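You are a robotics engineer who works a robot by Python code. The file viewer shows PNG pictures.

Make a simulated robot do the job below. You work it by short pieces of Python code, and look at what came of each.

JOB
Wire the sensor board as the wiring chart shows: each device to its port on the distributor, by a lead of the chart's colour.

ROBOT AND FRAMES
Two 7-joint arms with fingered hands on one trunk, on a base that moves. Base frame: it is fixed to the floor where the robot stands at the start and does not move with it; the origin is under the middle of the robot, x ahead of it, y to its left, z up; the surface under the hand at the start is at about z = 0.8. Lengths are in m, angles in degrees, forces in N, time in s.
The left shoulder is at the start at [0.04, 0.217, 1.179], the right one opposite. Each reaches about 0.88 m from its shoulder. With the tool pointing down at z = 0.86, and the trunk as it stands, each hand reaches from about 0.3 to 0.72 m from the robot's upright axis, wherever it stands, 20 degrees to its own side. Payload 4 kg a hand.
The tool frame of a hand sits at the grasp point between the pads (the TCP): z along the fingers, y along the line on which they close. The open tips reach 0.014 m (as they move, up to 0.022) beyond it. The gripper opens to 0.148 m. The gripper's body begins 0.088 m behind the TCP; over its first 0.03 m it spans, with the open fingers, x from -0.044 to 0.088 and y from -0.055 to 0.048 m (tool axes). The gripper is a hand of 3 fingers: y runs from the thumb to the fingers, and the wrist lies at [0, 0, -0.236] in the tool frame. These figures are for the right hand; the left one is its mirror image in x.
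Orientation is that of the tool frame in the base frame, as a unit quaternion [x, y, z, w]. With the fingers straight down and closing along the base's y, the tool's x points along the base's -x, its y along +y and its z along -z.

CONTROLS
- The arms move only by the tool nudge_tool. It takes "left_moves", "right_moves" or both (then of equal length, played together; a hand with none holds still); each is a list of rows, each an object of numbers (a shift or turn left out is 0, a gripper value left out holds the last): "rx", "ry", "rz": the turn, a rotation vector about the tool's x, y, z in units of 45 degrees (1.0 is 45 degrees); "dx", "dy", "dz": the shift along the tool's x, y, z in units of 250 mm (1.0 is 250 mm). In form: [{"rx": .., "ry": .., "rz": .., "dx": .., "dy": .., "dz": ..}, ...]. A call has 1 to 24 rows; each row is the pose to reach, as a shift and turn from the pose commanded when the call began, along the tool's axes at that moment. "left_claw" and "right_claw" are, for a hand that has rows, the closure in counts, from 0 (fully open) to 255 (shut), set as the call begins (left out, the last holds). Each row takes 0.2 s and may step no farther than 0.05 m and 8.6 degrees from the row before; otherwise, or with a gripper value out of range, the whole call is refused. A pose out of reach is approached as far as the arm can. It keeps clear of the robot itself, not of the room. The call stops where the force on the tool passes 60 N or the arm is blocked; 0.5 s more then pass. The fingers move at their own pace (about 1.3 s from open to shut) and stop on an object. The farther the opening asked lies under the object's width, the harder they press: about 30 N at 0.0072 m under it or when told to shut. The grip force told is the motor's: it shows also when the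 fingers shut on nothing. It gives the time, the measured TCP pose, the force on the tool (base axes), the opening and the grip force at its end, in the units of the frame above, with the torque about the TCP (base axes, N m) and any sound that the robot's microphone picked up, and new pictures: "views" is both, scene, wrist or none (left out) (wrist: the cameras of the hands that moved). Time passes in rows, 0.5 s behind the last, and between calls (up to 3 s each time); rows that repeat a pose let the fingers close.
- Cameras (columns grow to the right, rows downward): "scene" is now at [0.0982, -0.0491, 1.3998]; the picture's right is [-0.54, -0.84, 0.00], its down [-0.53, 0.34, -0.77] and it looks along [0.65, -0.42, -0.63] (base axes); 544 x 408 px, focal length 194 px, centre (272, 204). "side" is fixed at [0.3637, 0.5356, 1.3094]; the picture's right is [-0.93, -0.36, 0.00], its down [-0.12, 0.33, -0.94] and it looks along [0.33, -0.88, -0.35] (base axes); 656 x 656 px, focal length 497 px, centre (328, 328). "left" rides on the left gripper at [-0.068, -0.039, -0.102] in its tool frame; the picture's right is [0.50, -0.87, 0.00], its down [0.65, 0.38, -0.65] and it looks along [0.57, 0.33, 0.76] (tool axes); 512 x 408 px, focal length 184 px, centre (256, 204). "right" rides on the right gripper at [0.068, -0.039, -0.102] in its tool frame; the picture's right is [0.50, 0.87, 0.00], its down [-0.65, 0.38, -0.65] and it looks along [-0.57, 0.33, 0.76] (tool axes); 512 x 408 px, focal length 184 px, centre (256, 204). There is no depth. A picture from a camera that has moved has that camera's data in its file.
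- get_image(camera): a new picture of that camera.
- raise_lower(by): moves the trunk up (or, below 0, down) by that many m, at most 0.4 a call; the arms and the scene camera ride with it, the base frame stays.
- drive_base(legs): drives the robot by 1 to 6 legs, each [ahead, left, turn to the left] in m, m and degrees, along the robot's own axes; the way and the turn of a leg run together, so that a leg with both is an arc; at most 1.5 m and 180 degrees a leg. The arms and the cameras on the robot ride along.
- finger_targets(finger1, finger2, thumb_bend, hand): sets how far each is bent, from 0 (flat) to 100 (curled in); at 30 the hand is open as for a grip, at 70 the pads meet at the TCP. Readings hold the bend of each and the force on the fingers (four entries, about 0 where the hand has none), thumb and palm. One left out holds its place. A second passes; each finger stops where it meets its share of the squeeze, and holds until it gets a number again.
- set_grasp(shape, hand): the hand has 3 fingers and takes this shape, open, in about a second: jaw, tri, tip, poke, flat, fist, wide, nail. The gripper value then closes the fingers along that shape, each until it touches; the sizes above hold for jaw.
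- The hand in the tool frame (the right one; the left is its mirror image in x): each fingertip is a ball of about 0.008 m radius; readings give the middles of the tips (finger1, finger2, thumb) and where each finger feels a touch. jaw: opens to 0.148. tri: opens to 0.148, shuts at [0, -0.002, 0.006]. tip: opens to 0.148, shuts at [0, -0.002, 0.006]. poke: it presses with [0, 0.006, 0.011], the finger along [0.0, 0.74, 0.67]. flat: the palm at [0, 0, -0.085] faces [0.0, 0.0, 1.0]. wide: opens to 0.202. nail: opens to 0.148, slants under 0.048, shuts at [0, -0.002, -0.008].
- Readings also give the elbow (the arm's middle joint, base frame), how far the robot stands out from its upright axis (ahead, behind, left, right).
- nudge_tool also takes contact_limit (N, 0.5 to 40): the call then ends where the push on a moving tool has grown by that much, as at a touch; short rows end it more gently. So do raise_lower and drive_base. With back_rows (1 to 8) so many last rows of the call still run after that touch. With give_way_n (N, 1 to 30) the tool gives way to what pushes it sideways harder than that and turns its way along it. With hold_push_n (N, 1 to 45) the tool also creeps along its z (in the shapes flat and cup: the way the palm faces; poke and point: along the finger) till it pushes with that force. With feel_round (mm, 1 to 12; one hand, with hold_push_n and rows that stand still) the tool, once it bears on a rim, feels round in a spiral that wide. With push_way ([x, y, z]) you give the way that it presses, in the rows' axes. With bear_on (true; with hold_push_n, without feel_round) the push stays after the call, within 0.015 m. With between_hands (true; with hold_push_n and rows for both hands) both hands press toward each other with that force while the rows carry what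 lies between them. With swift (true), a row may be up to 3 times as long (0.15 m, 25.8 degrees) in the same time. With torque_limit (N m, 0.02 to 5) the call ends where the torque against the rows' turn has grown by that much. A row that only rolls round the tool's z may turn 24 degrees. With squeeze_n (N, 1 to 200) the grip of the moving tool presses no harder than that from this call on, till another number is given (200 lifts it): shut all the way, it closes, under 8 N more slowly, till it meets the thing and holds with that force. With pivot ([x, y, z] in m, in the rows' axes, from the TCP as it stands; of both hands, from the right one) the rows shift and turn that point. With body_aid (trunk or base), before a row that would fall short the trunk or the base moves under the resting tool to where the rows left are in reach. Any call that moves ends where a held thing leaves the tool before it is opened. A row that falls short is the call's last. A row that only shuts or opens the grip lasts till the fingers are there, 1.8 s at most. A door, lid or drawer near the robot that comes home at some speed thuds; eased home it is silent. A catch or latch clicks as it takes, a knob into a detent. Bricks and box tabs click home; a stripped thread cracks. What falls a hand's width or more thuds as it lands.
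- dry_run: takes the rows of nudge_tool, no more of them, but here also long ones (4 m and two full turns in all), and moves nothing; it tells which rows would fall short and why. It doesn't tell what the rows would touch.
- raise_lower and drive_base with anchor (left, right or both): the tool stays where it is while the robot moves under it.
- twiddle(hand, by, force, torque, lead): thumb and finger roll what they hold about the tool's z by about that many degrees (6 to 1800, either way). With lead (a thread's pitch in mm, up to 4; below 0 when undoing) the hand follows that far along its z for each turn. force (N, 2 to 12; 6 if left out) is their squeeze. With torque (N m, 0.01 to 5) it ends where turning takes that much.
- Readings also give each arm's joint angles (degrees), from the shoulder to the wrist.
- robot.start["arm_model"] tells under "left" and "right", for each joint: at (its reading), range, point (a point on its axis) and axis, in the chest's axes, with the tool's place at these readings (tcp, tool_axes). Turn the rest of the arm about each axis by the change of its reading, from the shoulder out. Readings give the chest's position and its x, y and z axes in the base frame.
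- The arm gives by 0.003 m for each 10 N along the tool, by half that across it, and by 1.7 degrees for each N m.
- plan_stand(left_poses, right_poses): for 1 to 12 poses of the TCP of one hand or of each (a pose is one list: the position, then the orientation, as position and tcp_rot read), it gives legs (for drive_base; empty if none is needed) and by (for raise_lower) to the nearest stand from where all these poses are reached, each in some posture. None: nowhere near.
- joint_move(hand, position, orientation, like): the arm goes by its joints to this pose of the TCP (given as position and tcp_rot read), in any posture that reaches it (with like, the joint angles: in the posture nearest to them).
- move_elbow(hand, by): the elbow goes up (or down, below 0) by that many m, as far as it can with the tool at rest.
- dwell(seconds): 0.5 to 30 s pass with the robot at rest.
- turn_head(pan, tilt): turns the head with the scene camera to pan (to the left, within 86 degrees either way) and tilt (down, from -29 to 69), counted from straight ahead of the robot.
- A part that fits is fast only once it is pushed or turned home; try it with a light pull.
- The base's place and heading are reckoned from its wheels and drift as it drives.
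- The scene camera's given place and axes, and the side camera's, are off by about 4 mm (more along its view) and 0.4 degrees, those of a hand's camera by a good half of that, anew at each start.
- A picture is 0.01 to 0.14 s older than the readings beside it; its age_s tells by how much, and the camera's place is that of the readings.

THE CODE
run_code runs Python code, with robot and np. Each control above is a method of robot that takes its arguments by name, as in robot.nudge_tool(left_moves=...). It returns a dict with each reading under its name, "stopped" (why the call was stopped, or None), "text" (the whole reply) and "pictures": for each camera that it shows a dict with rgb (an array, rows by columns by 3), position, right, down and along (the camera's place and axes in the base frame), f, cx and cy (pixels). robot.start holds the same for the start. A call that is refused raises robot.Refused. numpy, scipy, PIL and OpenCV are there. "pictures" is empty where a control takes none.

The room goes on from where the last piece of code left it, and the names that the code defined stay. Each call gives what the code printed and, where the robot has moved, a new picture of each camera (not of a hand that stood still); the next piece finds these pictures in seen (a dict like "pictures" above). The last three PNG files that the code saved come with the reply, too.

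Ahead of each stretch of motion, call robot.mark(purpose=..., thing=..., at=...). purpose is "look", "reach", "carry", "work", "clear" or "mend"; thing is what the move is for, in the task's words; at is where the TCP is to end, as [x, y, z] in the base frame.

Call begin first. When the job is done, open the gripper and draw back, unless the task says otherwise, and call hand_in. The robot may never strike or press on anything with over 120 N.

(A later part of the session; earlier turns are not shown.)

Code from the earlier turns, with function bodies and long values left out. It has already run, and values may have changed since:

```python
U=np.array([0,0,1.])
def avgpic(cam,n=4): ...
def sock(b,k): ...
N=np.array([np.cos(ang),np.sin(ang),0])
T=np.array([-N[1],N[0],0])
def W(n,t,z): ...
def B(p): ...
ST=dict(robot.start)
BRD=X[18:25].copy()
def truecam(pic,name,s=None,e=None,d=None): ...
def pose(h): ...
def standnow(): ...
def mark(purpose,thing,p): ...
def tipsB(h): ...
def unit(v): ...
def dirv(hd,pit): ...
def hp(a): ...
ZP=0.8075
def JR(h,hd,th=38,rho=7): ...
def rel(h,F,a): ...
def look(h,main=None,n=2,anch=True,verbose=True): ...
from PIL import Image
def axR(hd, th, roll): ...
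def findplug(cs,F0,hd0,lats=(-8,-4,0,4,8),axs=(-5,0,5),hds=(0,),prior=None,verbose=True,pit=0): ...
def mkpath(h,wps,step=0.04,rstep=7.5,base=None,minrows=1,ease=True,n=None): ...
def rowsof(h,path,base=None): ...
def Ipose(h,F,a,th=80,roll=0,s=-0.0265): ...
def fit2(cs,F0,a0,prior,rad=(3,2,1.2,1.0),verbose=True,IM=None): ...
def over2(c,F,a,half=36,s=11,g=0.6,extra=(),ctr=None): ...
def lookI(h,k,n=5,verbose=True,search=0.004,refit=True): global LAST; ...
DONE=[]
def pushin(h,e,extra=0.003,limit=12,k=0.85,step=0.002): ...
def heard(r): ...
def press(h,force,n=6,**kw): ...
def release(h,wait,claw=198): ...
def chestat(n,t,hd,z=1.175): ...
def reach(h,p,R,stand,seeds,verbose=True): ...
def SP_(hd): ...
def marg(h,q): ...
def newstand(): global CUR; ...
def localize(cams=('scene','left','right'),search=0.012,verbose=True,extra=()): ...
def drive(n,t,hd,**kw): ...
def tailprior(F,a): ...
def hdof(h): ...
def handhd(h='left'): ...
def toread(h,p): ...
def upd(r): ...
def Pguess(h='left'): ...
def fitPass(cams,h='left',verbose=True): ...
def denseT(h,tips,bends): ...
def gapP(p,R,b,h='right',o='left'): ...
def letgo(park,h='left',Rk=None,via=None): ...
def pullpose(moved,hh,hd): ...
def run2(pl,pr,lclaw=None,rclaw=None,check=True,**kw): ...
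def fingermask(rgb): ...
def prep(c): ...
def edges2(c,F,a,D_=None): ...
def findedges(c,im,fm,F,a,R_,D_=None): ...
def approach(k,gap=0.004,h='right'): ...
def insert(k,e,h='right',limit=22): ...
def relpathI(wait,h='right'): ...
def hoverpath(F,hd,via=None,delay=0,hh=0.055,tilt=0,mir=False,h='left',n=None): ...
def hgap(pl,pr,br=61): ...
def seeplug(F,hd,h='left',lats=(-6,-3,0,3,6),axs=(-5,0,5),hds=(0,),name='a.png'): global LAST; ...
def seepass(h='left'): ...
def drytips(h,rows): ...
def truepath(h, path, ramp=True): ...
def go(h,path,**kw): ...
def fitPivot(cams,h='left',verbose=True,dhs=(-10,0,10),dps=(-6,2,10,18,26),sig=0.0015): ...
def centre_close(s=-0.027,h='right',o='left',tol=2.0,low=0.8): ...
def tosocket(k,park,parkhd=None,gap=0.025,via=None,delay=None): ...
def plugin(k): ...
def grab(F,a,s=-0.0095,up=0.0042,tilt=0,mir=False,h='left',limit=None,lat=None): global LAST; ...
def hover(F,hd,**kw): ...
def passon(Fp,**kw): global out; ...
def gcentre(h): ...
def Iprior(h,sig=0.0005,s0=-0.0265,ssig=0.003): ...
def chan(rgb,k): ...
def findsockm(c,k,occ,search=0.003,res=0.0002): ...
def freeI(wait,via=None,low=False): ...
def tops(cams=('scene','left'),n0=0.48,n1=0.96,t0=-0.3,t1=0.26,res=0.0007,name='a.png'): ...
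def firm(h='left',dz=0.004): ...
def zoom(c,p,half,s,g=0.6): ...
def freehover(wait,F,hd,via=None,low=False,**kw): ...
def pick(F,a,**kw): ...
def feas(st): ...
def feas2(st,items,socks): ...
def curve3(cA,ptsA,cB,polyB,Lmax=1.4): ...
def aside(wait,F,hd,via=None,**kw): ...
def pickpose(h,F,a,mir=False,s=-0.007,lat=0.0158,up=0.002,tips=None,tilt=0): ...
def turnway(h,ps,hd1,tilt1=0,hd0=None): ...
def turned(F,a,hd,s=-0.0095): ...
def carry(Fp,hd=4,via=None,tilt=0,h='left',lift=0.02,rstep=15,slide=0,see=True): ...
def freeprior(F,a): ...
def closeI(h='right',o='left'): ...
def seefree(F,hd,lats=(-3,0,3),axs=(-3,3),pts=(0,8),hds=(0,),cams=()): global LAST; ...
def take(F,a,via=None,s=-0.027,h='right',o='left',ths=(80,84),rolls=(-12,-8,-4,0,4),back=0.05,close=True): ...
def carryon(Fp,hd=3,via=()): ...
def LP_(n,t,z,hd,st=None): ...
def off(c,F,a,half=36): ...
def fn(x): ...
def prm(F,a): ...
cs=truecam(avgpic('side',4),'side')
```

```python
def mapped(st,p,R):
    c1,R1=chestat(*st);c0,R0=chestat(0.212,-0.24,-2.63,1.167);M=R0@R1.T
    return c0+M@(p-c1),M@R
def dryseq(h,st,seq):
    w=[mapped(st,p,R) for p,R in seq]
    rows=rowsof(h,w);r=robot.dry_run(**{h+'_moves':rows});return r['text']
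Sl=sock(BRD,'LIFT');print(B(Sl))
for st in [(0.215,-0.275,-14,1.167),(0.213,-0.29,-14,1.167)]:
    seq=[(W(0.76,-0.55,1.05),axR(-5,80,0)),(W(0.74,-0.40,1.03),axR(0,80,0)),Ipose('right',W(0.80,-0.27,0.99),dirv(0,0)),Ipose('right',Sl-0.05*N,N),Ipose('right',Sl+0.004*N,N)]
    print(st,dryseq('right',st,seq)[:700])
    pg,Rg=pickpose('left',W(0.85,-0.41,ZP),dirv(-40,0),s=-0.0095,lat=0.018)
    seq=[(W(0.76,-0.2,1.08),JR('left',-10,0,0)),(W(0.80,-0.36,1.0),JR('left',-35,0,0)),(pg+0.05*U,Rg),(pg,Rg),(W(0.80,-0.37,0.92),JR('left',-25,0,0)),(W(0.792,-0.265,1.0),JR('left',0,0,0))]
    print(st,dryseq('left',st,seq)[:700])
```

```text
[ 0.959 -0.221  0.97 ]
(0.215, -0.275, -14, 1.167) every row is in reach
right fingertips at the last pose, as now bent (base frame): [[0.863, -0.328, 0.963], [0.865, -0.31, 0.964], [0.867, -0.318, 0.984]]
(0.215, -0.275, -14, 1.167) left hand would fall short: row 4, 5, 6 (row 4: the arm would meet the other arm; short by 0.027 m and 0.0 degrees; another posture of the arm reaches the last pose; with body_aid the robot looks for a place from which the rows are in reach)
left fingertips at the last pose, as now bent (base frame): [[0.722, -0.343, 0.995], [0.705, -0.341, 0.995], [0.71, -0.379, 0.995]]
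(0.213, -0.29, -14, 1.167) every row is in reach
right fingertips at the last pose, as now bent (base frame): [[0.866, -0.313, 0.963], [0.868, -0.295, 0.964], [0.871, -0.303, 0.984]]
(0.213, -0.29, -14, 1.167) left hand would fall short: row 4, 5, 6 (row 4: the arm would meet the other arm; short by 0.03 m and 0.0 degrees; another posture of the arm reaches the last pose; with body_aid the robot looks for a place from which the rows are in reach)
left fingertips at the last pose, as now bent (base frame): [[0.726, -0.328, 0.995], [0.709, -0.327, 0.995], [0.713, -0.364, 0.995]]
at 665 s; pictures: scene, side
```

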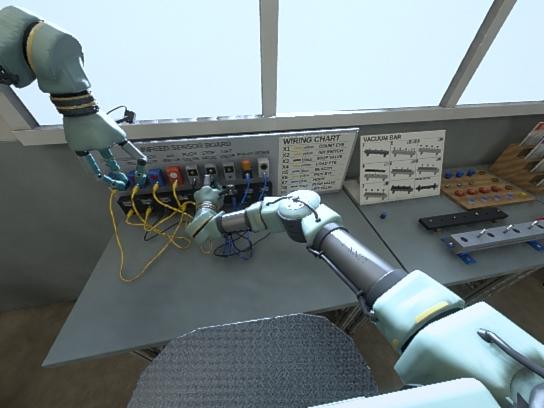

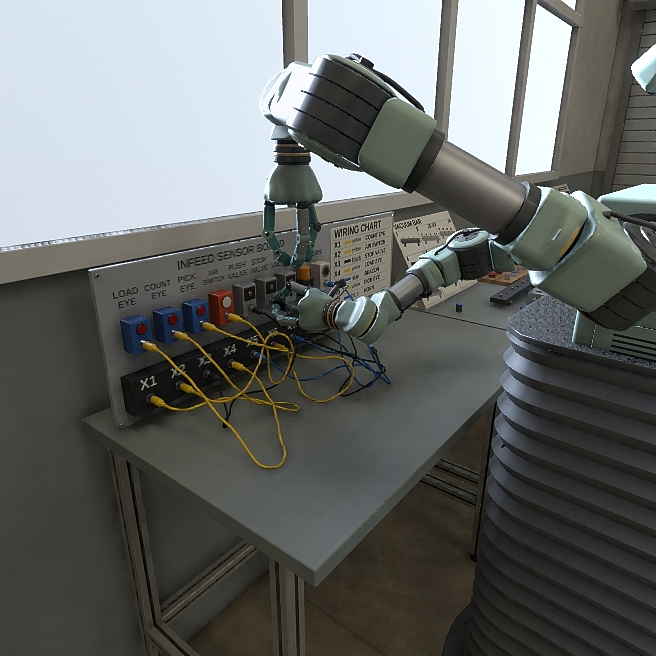

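```python
r=freeI((W(0.80,-0.47,1.06),axR(4,80,0)),via=[(W(0.80,-0.24,1.04),axR(4,80,0))])
THING='black lead for LIFT VALVE'
tops(('scene','right'),0.55,0.98,-0.62,0.05,0.0007,'b.png')
cs=truecam(avgpic('side',4),'side');cr=look('right',anch=False,n=3);cc=truecam(avgpic('scene',4),'scene')
Image.fromarray(np.hstack([zoom(cs,W(0.78,-0.3,0.84),75,6,0.6),zoom(cc,W(0.80,-0.27,0.84),56,8,0.6)[:896].repeat(1,0) if False else np.array(Image.fromarray(zoom(cc,W(0.80,-0.27,0.84),50,9,0.6)))])).save('a.png')
for st in [(0.215,-0.275,-14,1.167),(0.213,-0.29,-14,1.167)]:
    pg,Rg=pickpose('left',W(0.85,-0.41,ZP),dirv(-40,0),s=-0.0095,lat=0.018)
    seq=[(W(0.76,-0.2,1.08),JR('left',-10,0,0)),(W(0.80,-0.36,1.0),JR('left',-35,0,0)),(pg+0.05*U,Rg),(pg,Rg),(W(0.80,-0.37,0.92),JR('left',-25,0,0)),(W(0.792,-0.265,1.0),JR('left',0,0,0))]
    print(st,dryseq('left',st,seq)[:400])
```

```text
cmd corr [-7.2  2.2  3. ]
t 669.3 stop: None | right B [ 0.801 -0.469  1.059] F [0.2 0.2 0.5] Tq [ 0.03 -0.02  0.03] w 0.0323 gf 0.0 bend [61.0, 61.0, 61.0] ff [0.1, 0.1, 0.0, 0.0, 0.1, 0.0]
   tips [[0.0209, 0.0126, 0.0067], [-0.0223, 0.0121, 0.0056], [-0.0005, -0.0242, 0.0065]] q [92.6, 52.3, -108.1, 131.0, 20.6, -84.8, -54.5]
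hand gap 120 []
(0.215, -0.275, -14, 1.167) every row is in reach
left fingertips at the last pose, as now bent (base frame): [[0.721, -0.339, 0.995], [0.704, -0.338, 0.995], [0.709, -0.375, 0.995]]
(0.213, -0.29, -14, 1.167) every row is in reach
left fingertips at the last pose, as now bent (base frame): [[0.724, -0.324, 0.995], [0.707, -0.323, 0.995], [0.712, -0.36, 0.995]]
at 669 s; pictures: scene, right, side, b.png, a.png
```

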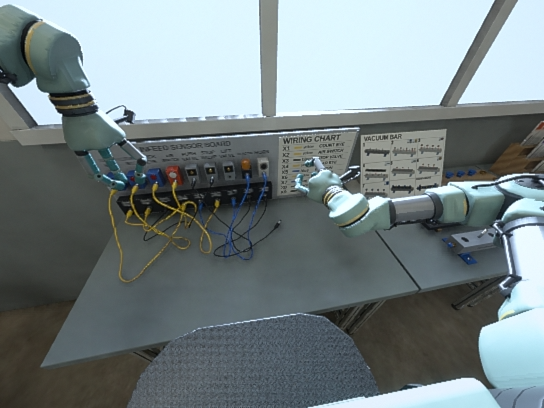

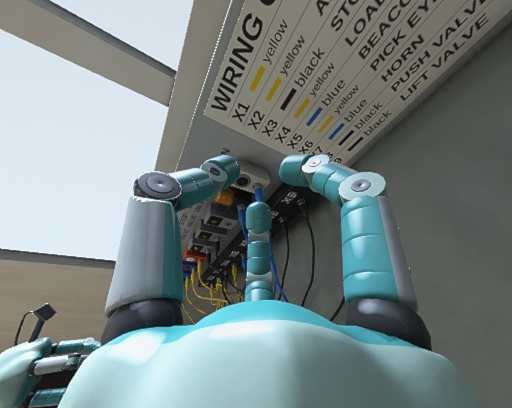

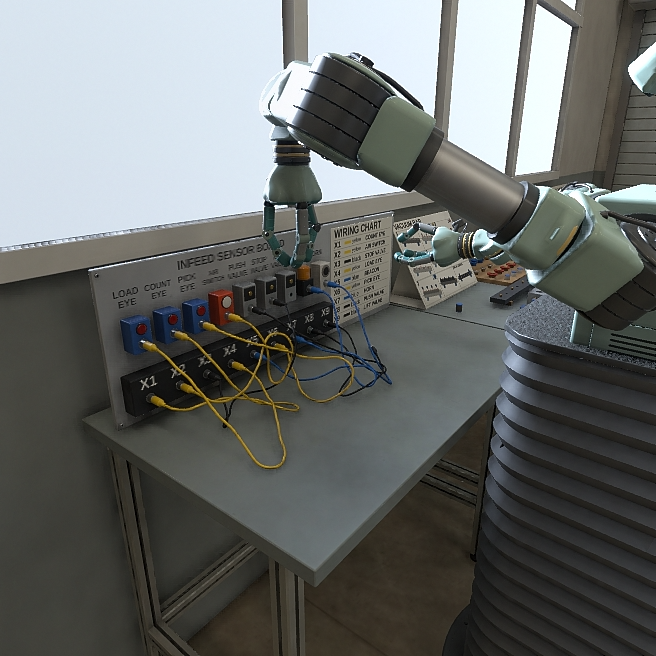

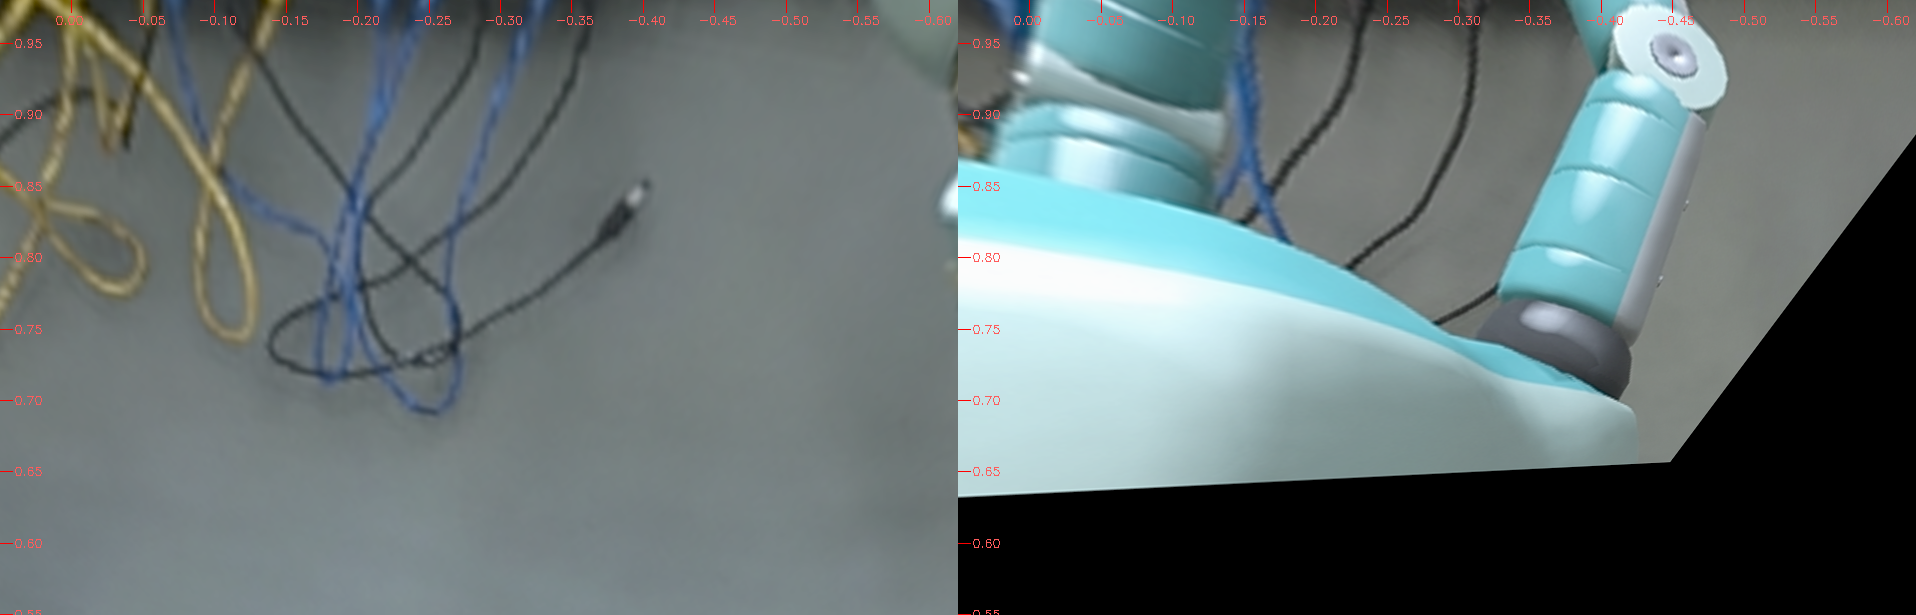

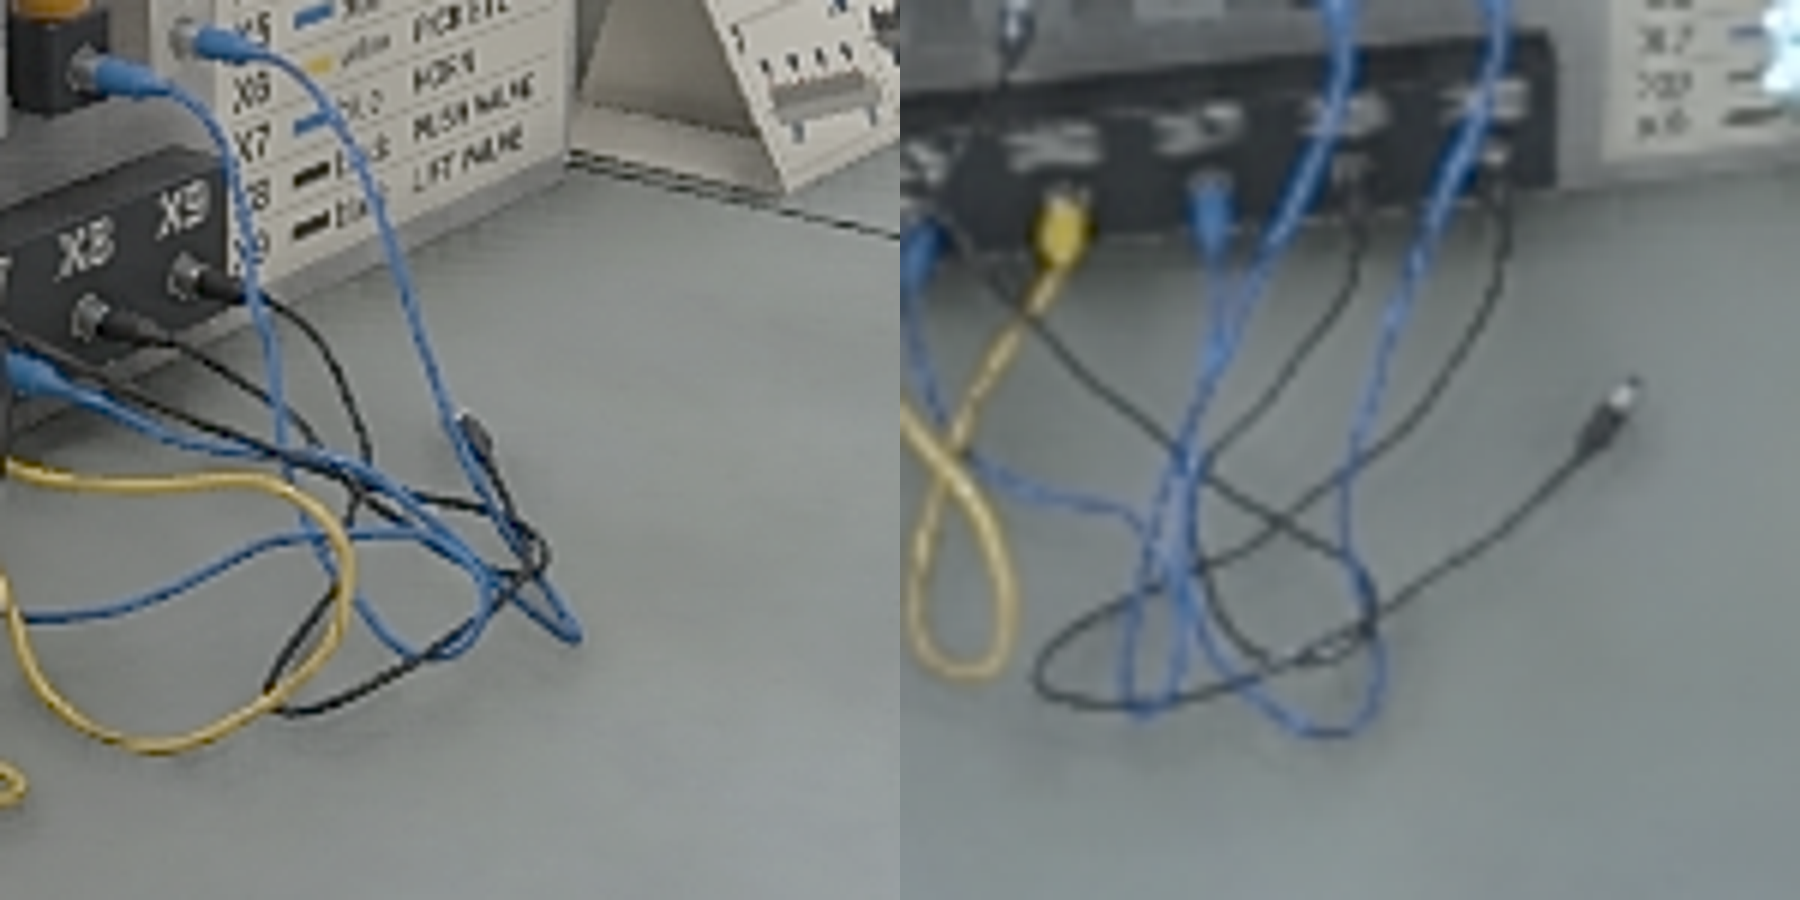

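```python
o=findplug([cc],W(0.847,-0.398,ZP),-38,lats=(-4,0,4),axs=(-4,0,4),hds=(-6,0,6));Fk,ak=o[0],o[1];print(B(Fk),hp(ak))
mark('reach',THING,W(0.847,-0.398,0.82))
r=drive(0.213,-0.285,-14)
pics=localize(cams=('scene','left','right'))
```

```text
fit F [ 0.839 -0.393  0.807] hd -38.2 pit -0.4 k 0.92 score 51.2/57 sd [1.1 1.  0.8] [1.6 1.1] prior [-0.  -0.3  0. ]
[ 0.839 -0.393  0.807] (np.float64(-38.2252282583479), np.float64(-0.39967208655778513))
stop None chest [ 0.219 -0.284  1.166] hd -14.2 []
drift [ -6.6   8.9 -14.6] change [-0.3  0.8  1.1] sd [1.9 5.9 8.1] rms 0.29
s:LIFT(0.99 -0.2 0.2) r:LIFT(0.95 0.6 0.8)
at 671 s; pictures: scene, right, left, side
```

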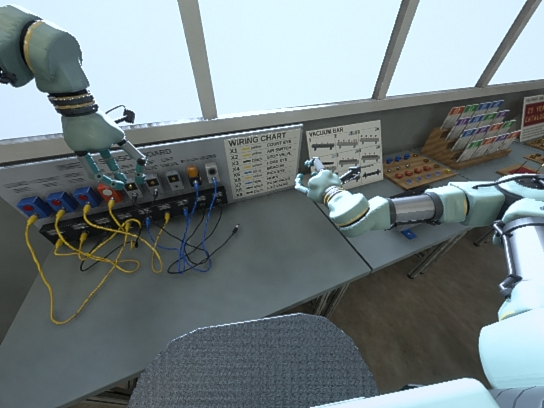

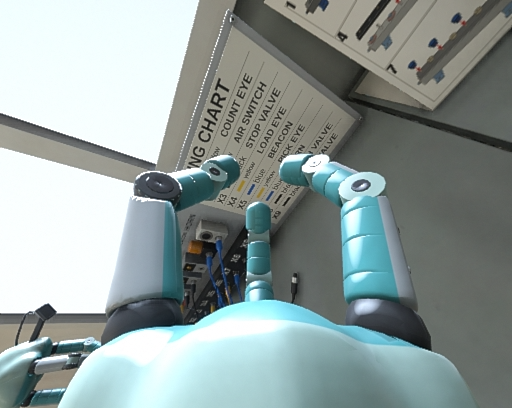

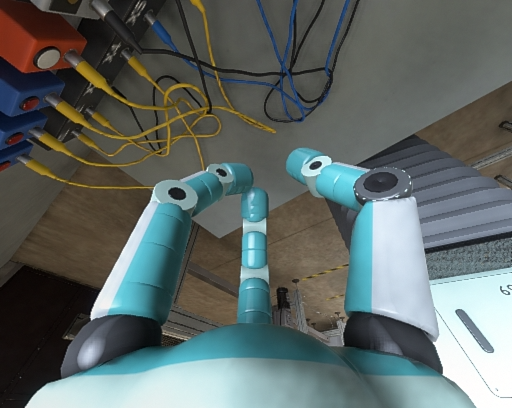

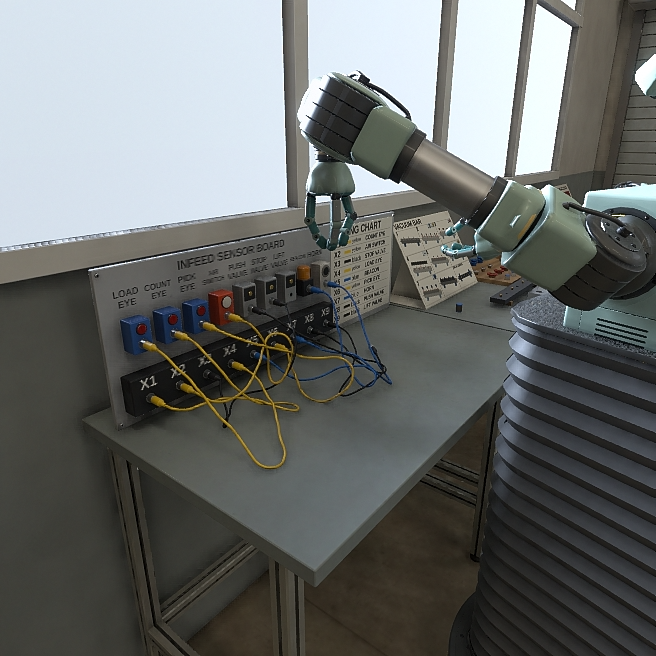

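```python
cc=truecam(pics['scene'],'scene');cr=look('right',anch=False,n=3)
o=findplug([cc,cr],Fk,-38,lats=(-4,0,4),axs=(-4,0,4),hds=(-4,0,4));Fk,ak=o[0],o[1];Fk[2]=ZP;hd=hp(ak)[0];print(B(Fk),hd,B(pose('left')[0]),handhd())
r=hover(Fk,hd,hh=0.045,via=[W(0.80,-0.31,1.08),W(0.826,-0.385,0.97)])
F1,a1=seeplug(Fk,hd,hds=(-4,0,4));print(B(F1),hp(a1))
```

```text
fit F [ 0.842 -0.394  0.809] hd -38.0 pit -1.5 k 0.97 score 93.6/110 sd [0.6 0.5 0.6] [1.4 1. ] prior [ 1.4 -1.3  0.7]
[ 0.842 -0.394  0.807] -37.96418206332385 [ 0.783 -0.144  1.129] -7.58379019907641
rows 11 hand gap 147 {'dist': 62.1, 'dev': 60.5, 'plate': 98.1, 'table': 55.7}
cmd corr [-1.  -0.2 -1.6]
t 674.9 stop: None | left B [ 0.842 -0.378  0.86 ] F [-0.3  0.6  0.1] Tq [-0.01 -0.01 -0.01] w 0.0233 gf 0.0 bend [69.0, 69.0, 57.0] ff [0.1, 0.0, 0.0, 0.0, 0.0, 0.0]
   tips [[-0.0087, 0.0052, 0.0063], [0.0078, 0.0052, 0.0061], [-0.0001, -0.0326, 0.0065]] q [91.5, 4.9, -112.2, 48.9, -100.2, 88.5, -98.2]
fit F [ 841.7 -395.7  807.3] hd -39.6 pit 0.7 score 53.6/68 sd [0.1 0.3 0.7] [0.3 0.9] prior [-0.2  0.6]
[ 0.842 -0.396  0.807] (np.float64(-39.64103621105852), np.float64(0.6789968930394578))
at 675 s; pictures: scene, left, side, a.png
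```

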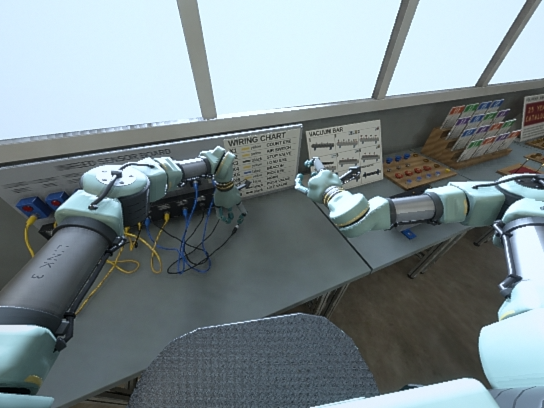

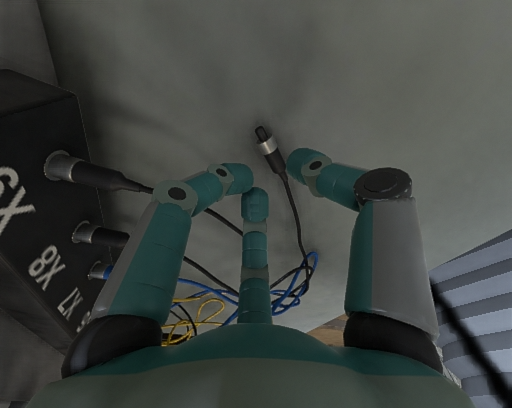

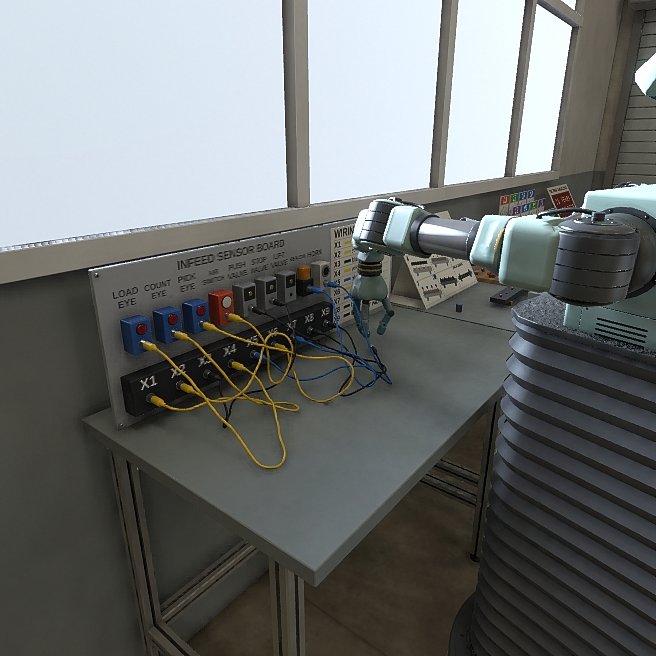

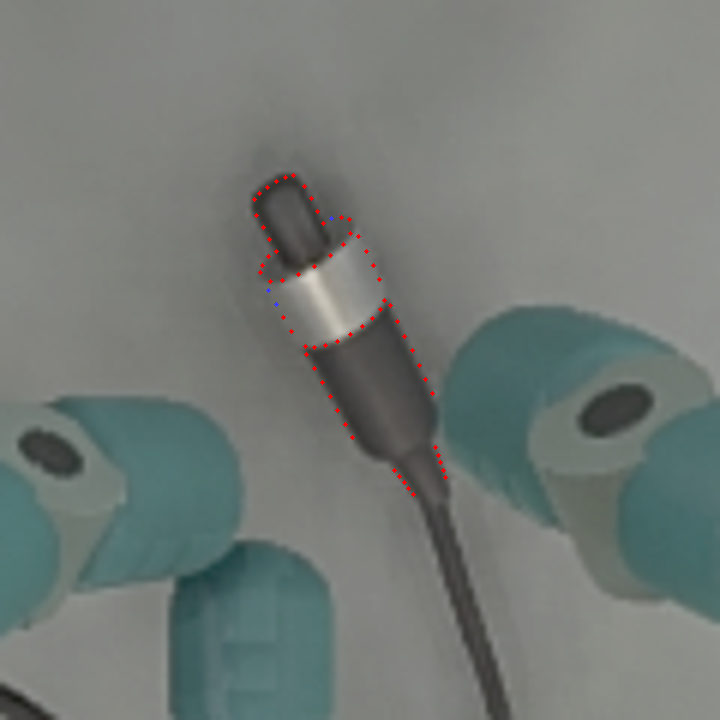

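```python
ok=pick(F1,a1,up=0.0036)
```

```text
cmd corr [-0.1 -0.4 -0.9]
t 676.3 stop: None | left B [ 0.841 -0.38   0.816] F [ 0.3  0.1 -0.1] Tq [-0.02  0.03  0.03] w 0.0233 gf 0.0 bend [69.0, 69.0, 57.0] ff [0.0, 0.0, 0.1, 0.1, 0.0, 0.0]
   tips [[-0.0087, 0.0052, 0.0063], [0.0078, 0.0052, 0.0061], [-0.0001, -0.0326, 0.0065]] q [86.8, 2.8, -112.6, 44.1, -100.5, 85.5, -100.4]
t 677.7 stop: None | left B [ 0.84  -0.381  0.818] F [ 0.1 -0.7  2.7] Tq [-0.07  0.02 -0.02] w 0.0147 gf 2.4 bend [69.0, 69.0, 65.0] ff [0.6, 1.0, 0.0, 0.0, 4.1, 0.0]
   tips [[-0.0095, 0.0057, 0.0061], [0.0082, 0.0062, 0.0062], [-0.0002, -0.0223, 0.009]] q [86.8, 2.9, -112.4, 44.2, -100.4, 85.5, -100.5]
[[-0.0082, -0.0013, 0.0086], [0.0086, -0.0006, 0.0087], [-0.0007, -0.021, 0.0143]]
t 678.6 stop: None | left B [ 0.842 -0.38   0.82 ] F [-0.  -0.3  0. ] Tq [ 0.06 -0.05  0.01] w 0.0147 gf 1.2 bend [69.0, 68.0, 66.0] ff [0.5, 0.6, 0.0, 0.0, 1.2, 0.0]
   tips [[-0.0095, 0.0057, 0.0061], [0.0088, 0.0071, 0.0069], [-0.0002, -0.0223, 0.009]] q [87.1, 3.0, -112.6, 44.4, -100.5, 85.7, -100.4]
t 679.6 stop: None | left B [ 0.842 -0.38   0.82 ] F [0.4 0.3 0.7] Tq [-0.04 -0.02  0.02] w 0.0114 gf 8.9 bend [68.0, 68.0, 67.0] ff [5.1, 4.0, 0.0, 0.2, 9.0, 0.0]
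   tips [[-0.0091, 0.0078, 0.0071], [0.0094, 0.0085, 0.0058], [0.0001, -0.017, 0.0082]] q [87.1, 3.0, -112.6, 44.4, -100.5, 85.7, -100.4]
[[-0.0082, 0.0024, 0.0095], [0.0084, 0.0021, 0.0082], [0.0001, -0.0118, 0.0089]]
pick True
at 680 s; pictures: scene, left, side, b.png
```

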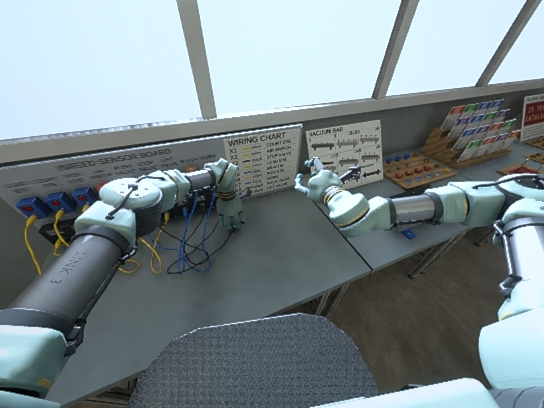

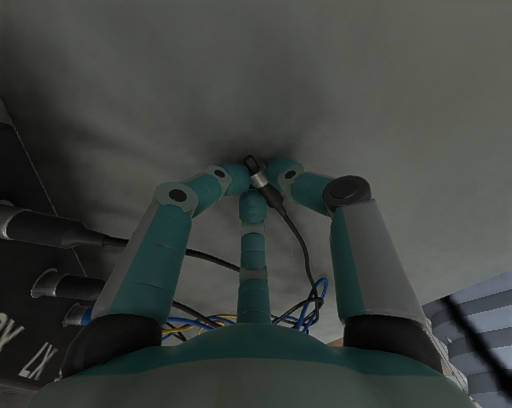

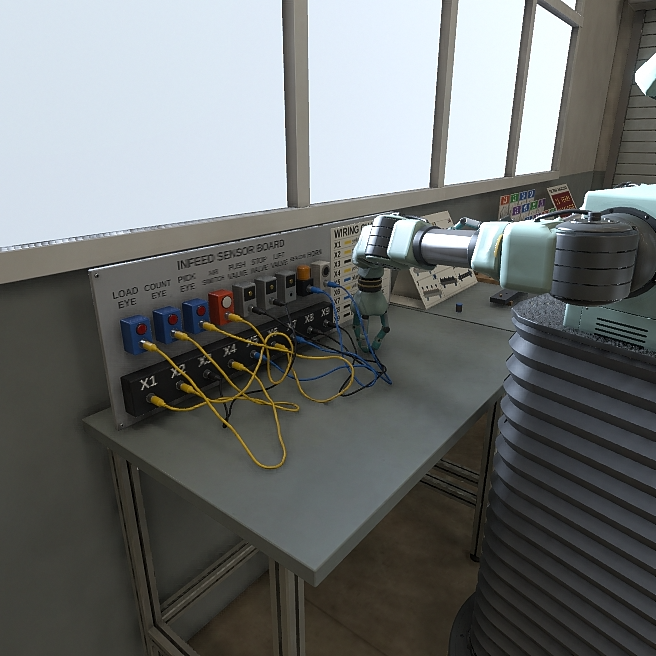

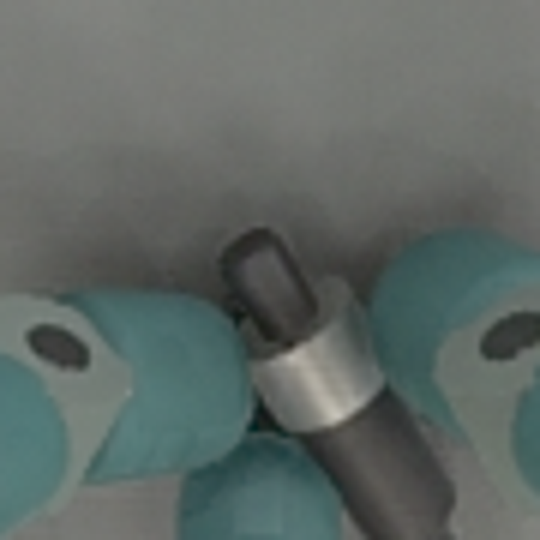

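```python
cl=look('left',anch=False,n=3);Fa,aa=fitPass([cl]);print(rel('left',Fa,aa).tolist())
Image.fromarray(over2(cl,Fa,aa,36,9,0.5)).save('a.png');print(B(pose('left')[0])*1e3,B(tipsB('left')) if False else tipsB('left'))
```

```text
fit F [ 845.6 -391.9  812. ] hd -40.0 pit 0.4 score 26.6/68 sd [0.2 0.7 1.1] [0.5 1.3] prior [ 0.1  0.1  0.2 -1. ]
[[-1.3, 13.3, 2.0], [-19.8, 13.8, 3.5], [-10.2, -11.6, 1.0]]
[ 841.806 -380.099  819.7  ] [[ 0.854 -0.38   0.813]
 [ 0.84  -0.368  0.814]
 [ 0.831 -0.393  0.811]]
at 680 s; pictures: a.png
```

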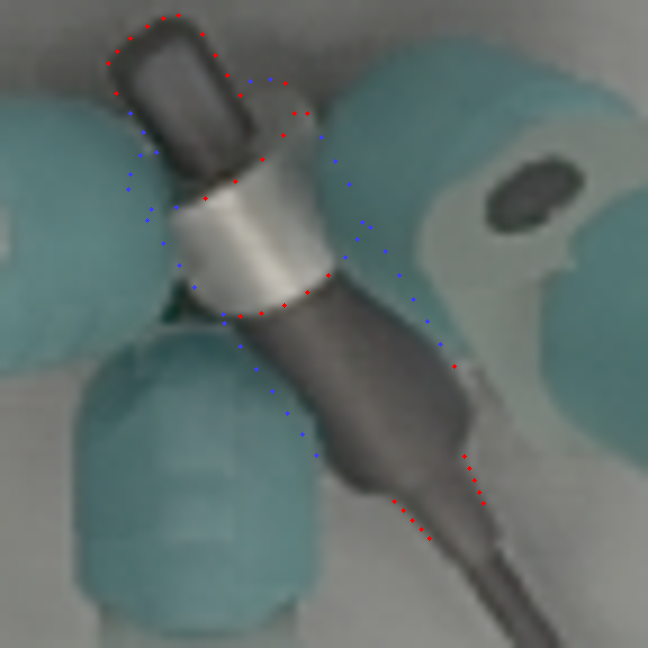

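```python
def fitboth(F,a,n=1):
    cr=look('right',anch=False,n=n+1);cl=look('left',anch=False,n=n);IM=[prep(cl),prep(cr)];c0=F-0.0085*a;h0,p0=hp(a)
    def pr(F_,a_):
        d=c0-F_;return np.r_[(d-(d@a_)*a_)/0.0015,(d@a_+0.0085)/0.0012,(hp(a_)[0]-h0)/4]
    o=[fit2([cl,cr],c0+0.0085*dirv(h0,p0+dp)+dz*U,dirv(h0,p0+dp),pr,rad=(2.5,1.5,1.0),verbose=False,IM=IM) for dp in(0,4,8,13) for dz in(0,-0.002)]
    b=max(o,key=lambda t:t[2]);F_,a_,s_=fit2([cl,cr],b[0],b[1],pr,rad=(1.2,1.0),IM=IM)
    Image.fromarray(np.hstack([over2(c,F_,a_,36,7,0.5) for c in(cl,cr)])).save('a.png');return F_,a_,s_
def close2(F,a):
    for it in range(2):
        F,a,s_=fitboth(F,a);m=rel('right',F,a).mean(0)+[0,0,0.8];print('mean',m.round(1))
        if s_<27:print('poor fit');return False
        if np.abs(m[1:]).max()<2.0+0.5*it and abs(m[0]+27.3)<2.5:return closeI()
        if it or np.abs(m[1:]).max()>8:print('not closed');return False
        p,R=pose('right');l=unit(np.cross(U,a));d=-1e-3*((m[0]+27.5)*a+m[1]*l+m[2]*np.cross(a,l))
        if gapP(p+d,R,61)[0]<-0.5:print('too near');return False
        go('right',mkpath('right',[(p+d,R)],step=0.006,ease=False))
out=carry(W(0.80,-0.29,0.985),hd=0,lift=0.02,via=[W(0.825,-0.37,0.89),W(0.80,-0.335,0.965)])
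if out is not None:
    t=B(out[0])[1];hd_,pt_=hp(out[1]);ff=ST['left_finger forces']
    if abs(hd_)<12 and -6<pt_<14 and ff[4]>4:
        ok=take(*out,via=[(W(0.745,t-0.14,1.03),axR(0,80,0)),(W(0.722,t-0.05,1.008),axR(0,80,0))],rolls=(-4,0),s=-0.0275,close=False)
        if ok:print(close2(*out))
```

```text
rows 9 hand gap 170 {'dist': 62.2, 'dev': 61.3, 'plate': 98.1, 'table': 16.0}
cmd corr [ 0.4 -1.5  0.5]
t 682.2 stop: None | left B [ 0.791 -0.283  0.996] F [-0.4 -0.  -1.2] Tq [0.01 0.   0.01] w 0.0113 gf 9.1 bend [68.0, 68.0, 67.0] ff [5.2, 3.7, 0.0, 0.0, 8.8, 0.1]
   tips [[-0.0091, 0.0078, 0.0071], [0.0094, 0.0085, 0.0058], [0.0001, -0.017, 0.0082]] q [108.8, 25.2, -110.0, 82.5, -100.7, 96.7, -52.5]
[[-0.0078, 0.0025, 0.0084], [0.0085, 0.0022, 0.0075], [0.0003, -0.0115, 0.0083]] []
fit F [ 801.8 -288.3  985.5] hd -0.2 pit -0.3 score 28.7/68 sd [0.5 0.5 1.1] [0.5 1.4] prior [-0.  -0.1  0.9 -0.7]
[[-0.4, 12.9, 3.1], [-18.9, 13.6, 4.3], [-9.6, -11.9, 2.1]]
th,roll (80, 0) rows 12 gap 3.9 (np.float64(-1.2), 42, 42)
cmd corr [ 0.5 -1.7 -0.5]
t 685.4 stop: None | right B [ 0.768 -0.287  0.985] F [ 0.   0.2 -0.2] Tq [-0.03  0.03 -0.02] w 0.0323 gf 0.1 bend [61.0, 61.0, 61.0] ff [0.0, 0.0, 0.0, 0.1, 0.0, 0.1]
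   tips [[0.0209, 0.0126, 0.0067], [-0.0223, 0.0121, 0.0056], [-0.0005, -0.0242, 0.0065]] q [74.5, 0.4, -102.5, 110.6, 32.2, -121.1, -41.3]
fit F [ 801.3 -287.6  983.6] hd 3.4 pit 4.9 score 41.2/140 sd [0.2 0.2 0.3] [0.4 0.7] prior [-0.2 -0.1  1.7  0.5  0.9]
mean [-26.4   3.7   3.9]
cmd corr [-0.4  1.7 -0.7]
t 686.2 stop: None | right B [ 0.769 -0.289  0.981] F [ 0.3 -0.1 -0.1] Tq [ 0.   -0.04  0.01] w 0.0323 gf 0.1 bend [61.0, 61.0, 61.0] ff [0.0, 0.1, 0.0, 0.0, 0.1, 0.0]
   tips [[0.0209, 0.0126, 0.0067], [-0.0223, 0.0121, 0.0056], [-0.0005, -0.0242, 0.0065]] q [74.2, 0.9, -103.0, 110.9, 31.5, -120.9, -41.1]
fit F [ 800.6 -287.9  984.6] hd 2.5 pit 17.3 score 38.5/146 sd [0.2 0.2 0.3] [0.5 0.8] prior [-0.1  0.1  0.4  0.5 -0.2]
mean [-25.1  -0.4   5.8]
not closed
False
at 686 s; pictures: scene, right, left, side, c.png, a.png
```

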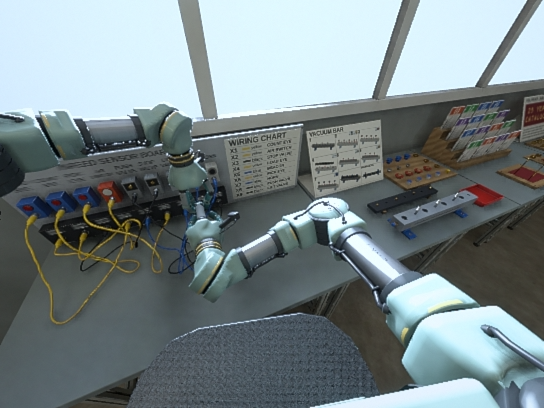

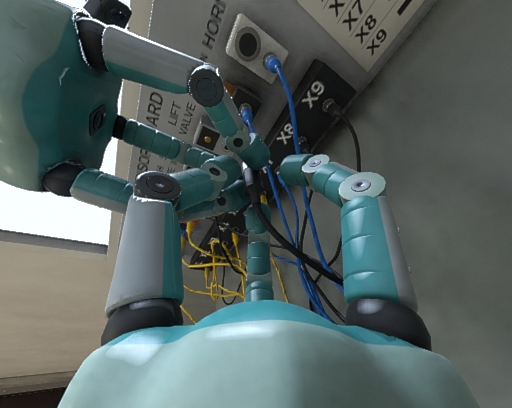

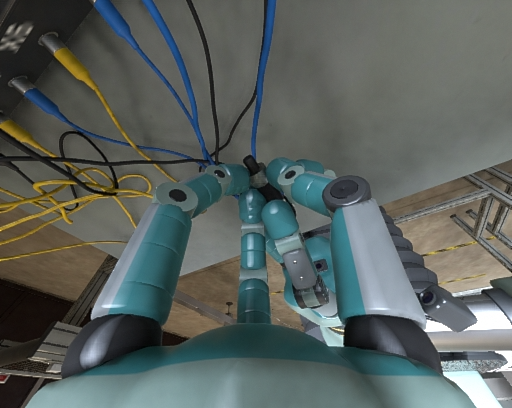

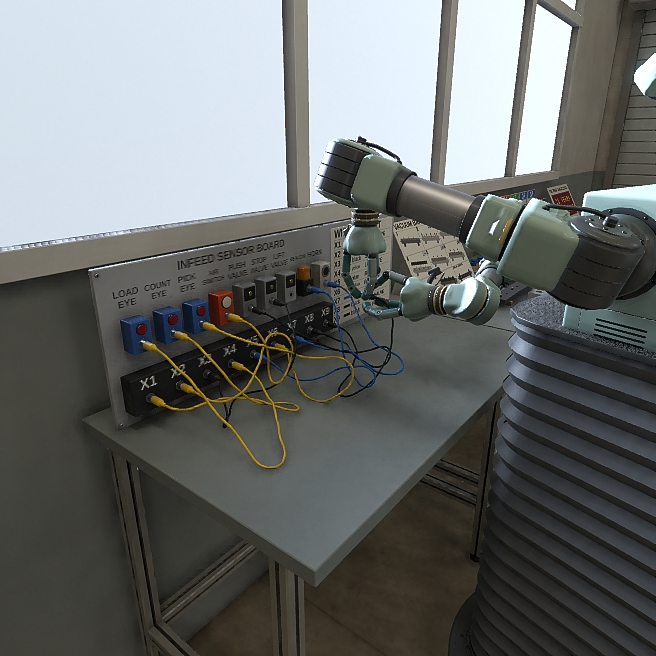

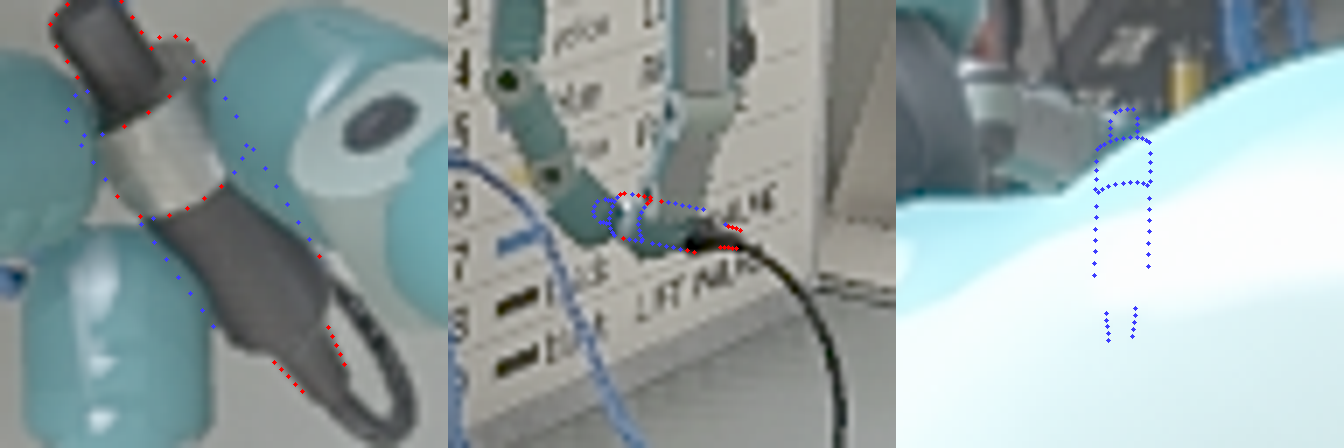

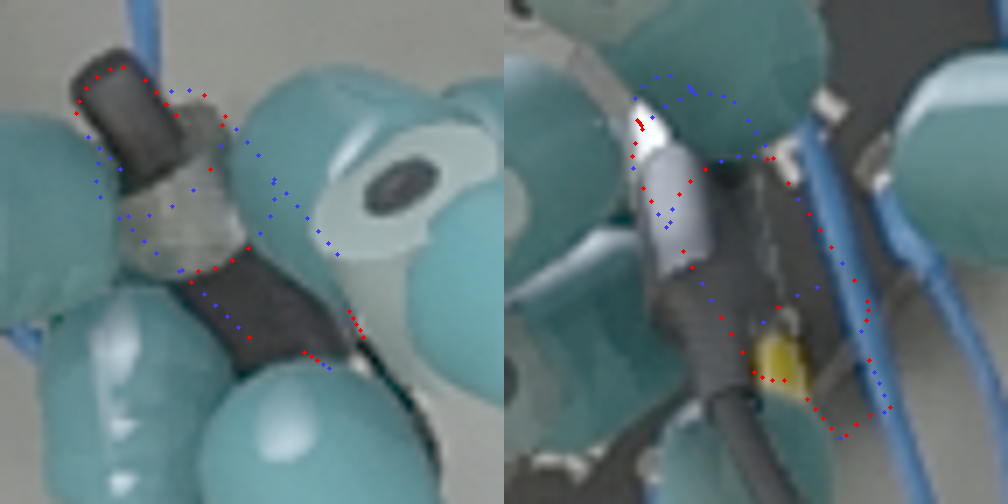

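```python
cl=look('left',anch=False,n=2);cr=look('right',anch=False,n=2)
Fm,am=out
Fa,aa,s_=fit2([cl],Fm,am,prm,rad=(2,1.2,1.0));print('L',rel('right',Fa,aa).mean(0))
F9,a9,s_=fit2([cl,cr],Fa,aa,prm,rad=(1.5,1.2,1.0));print('LR',rel('right',F9,a9).mean(0),rel('left',F9,a9).tolist())
Image.fromarray(np.vstack([np.hstack([over2(c,F,a,36,7,0.45) for c in(cl,cr)]) for F,a in((Fa,aa),(F9,a9))])).save('a.png')
```

```text
fit F [ 801.9 -287.7  985.4] hd -1.4 pit -0.9 score 19.2/68 sd [0.4 0.4 1. ] [0.8 1.6] prior [ 0.2  0.3 -0.1 -0.1 -0.4 -0.2]
L [-26.633  -2.433  -3.933]
fit F [ 802.1 -287.9  985.7] hd 0.3 pit -0.2 score 37.0/140 sd [0.2 0.2 0.3] [0.5 0.7] prior [0.3 0.2 0.1 0.  0.1 0. ]
LR [-26.933  -1.467  -3.967] [[-0.8, 13.2, 2.2], [-19.3, 14.0, 3.5], [-10.2, -11.6, 1.3]]
at 686 s; pictures: a.png
```

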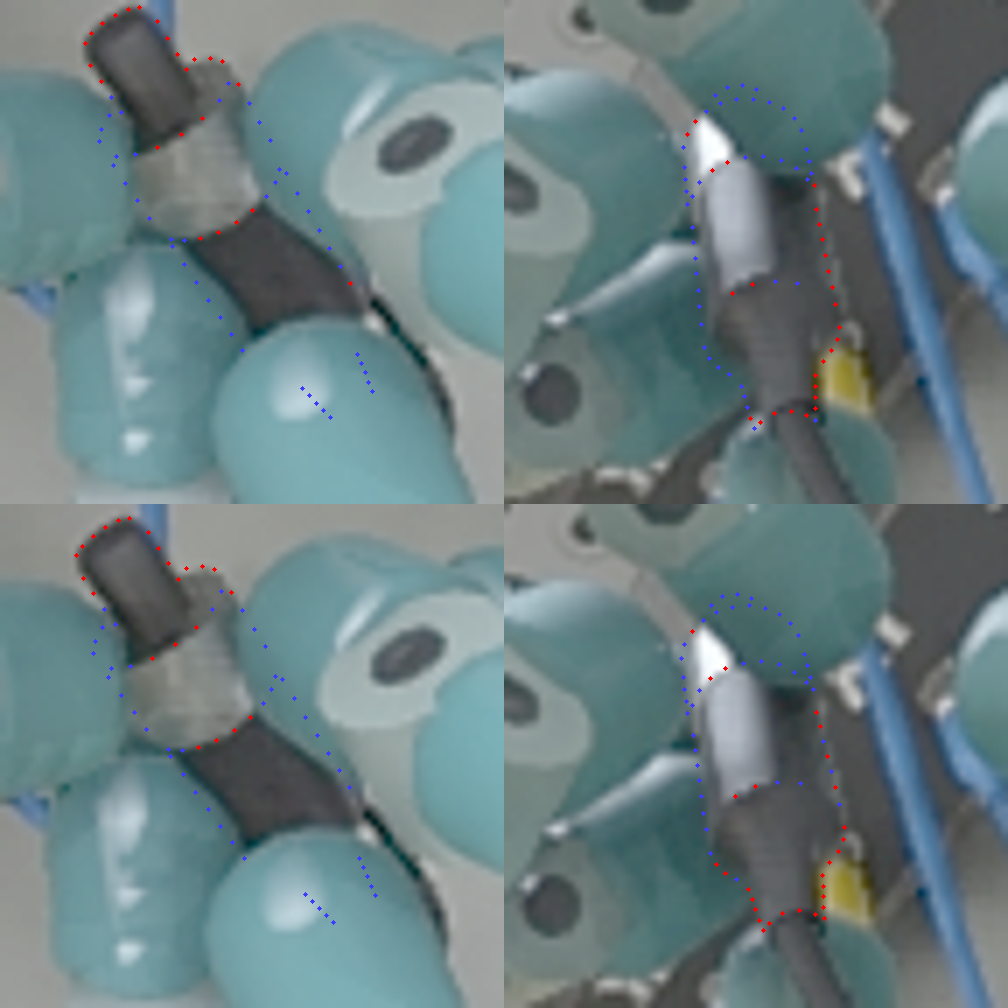

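```python
p,R=pose('right');d=1e-3*(-0.8*N+1.0*T+3.7*U)
mark('reach',THING,p+d);r=go('right',mkpath('right',[(p+d,R)],step=0.006,ease=False))
cr=look('right',anch=False,n=2);cl=look('left',anch=False,n=1);Fm,am=F9,a9
F10,a10,s_=fit2([cl,cr],Fm,am,prm,rad=(1.5,1.2,1.0));m=rel('right',F10,a10).mean(0);print(m)
if np.abs(m[1:]).max()<2.0 and abs(m[0]+27.3)<2.5:
    print(closeI());cr=look('right',anch=False,n=2);cl=look('left',anch=False,n=1)
    F10,a10,s_=fit2([cl,cr],F10,a10,prm,rad=(1.5,1.2,1.0));print(rel('right',F10,a10).tolist())
Image.fromarray(np.hstack([over2(c,F10,a10,40,7,0.45) for c in(cl,cr)])).save('a.png')
```

```text
cmd corr [0.9 1.3 0.6]
t 686.9 stop: None | right B [ 0.769 -0.287  0.984] F [ 0.9 -0.   0. ] Tq [ 0.   -0.01 -0.02] w 0.0323 gf 0.0 bend [61.0, 61.0, 61.0] ff [0.0, 0.0, 0.0, 0.1, 0.0, 0.0]
   tips [[0.0209, 0.0126, 0.0067], [-0.0223, 0.0121, 0.0056], [-0.0005, -0.0242, 0.0065]] q [74.3, 0.6, -102.5, 110.8, 32.0, -121.2, -41.4]
fit F [ 801.6 -287.6  984.9] hd -0.5 pit -0.2 score 35.1/140 sd [0.2 0.2 0.3] [0.5 0.7] prior [-0.2  0.3 -0.6 -0.1 -0.2 -0. ]
[-26.067   1.067  -1.167]
t 688.4 stop: None | right B [ 0.769 -0.287  0.985] F [0.9 1.1 0.1] Tq [ 0.03 -0.01  0.02] w 0.0097 gf 18.1 bend [67.0, 67.0, 67.0] ff [14.1, 16.5, 0.0, 0.0, 16.7, 0.0]
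   tips [[0.0123, 0.0066, 0.0062], [-0.0109, 0.007, 0.0065], [-0.0004, -0.011, 0.0052]] q [74.4, 0.5, -102.5, 110.8, 32.0, -121.1, -41.4]
[[0.007, 0.0049, 0.0054], [-0.0071, 0.0053, 0.0069], [-0.0003, -0.0061, 0.0063]]
t 688.4 stop: None | left B [ 0.793 -0.282  0.995] F [-1.4 -0.6 -0.7] Tq [-0.02  0.    0.01] w 0.0113 gf 9.7 bend [68.0, 68.0, 67.0] ff [4.5, 6.5, 0.1, 0.0, 8.8, 0.1]
   tips [[-0.0091, 0.0075, 0.007], [0.0085, 0.007, 0.0061], [0.0002, -0.0181, 0.0084]] q [108.8, 25.1, -110.0, 82.6, -100.6, 96.7, -52.5]
tip radii [14. 13. 11.]
True
fit F [ 801.1 -287.9  983.9] hd -1.6 pit -1.8 score 28.0/140 sd [0.2 0.2 0.4] [0.6 0.9] prior [-0.6  0.2 -1.2 -0.2 -0.6 -0.5]
[[-25.9, -11.9, -6.9], [-26.3, 11.3, -7.4], [-25.1, 0.9, 10.6]]
at 688 s; pictures: scene, right, side, a.png
```

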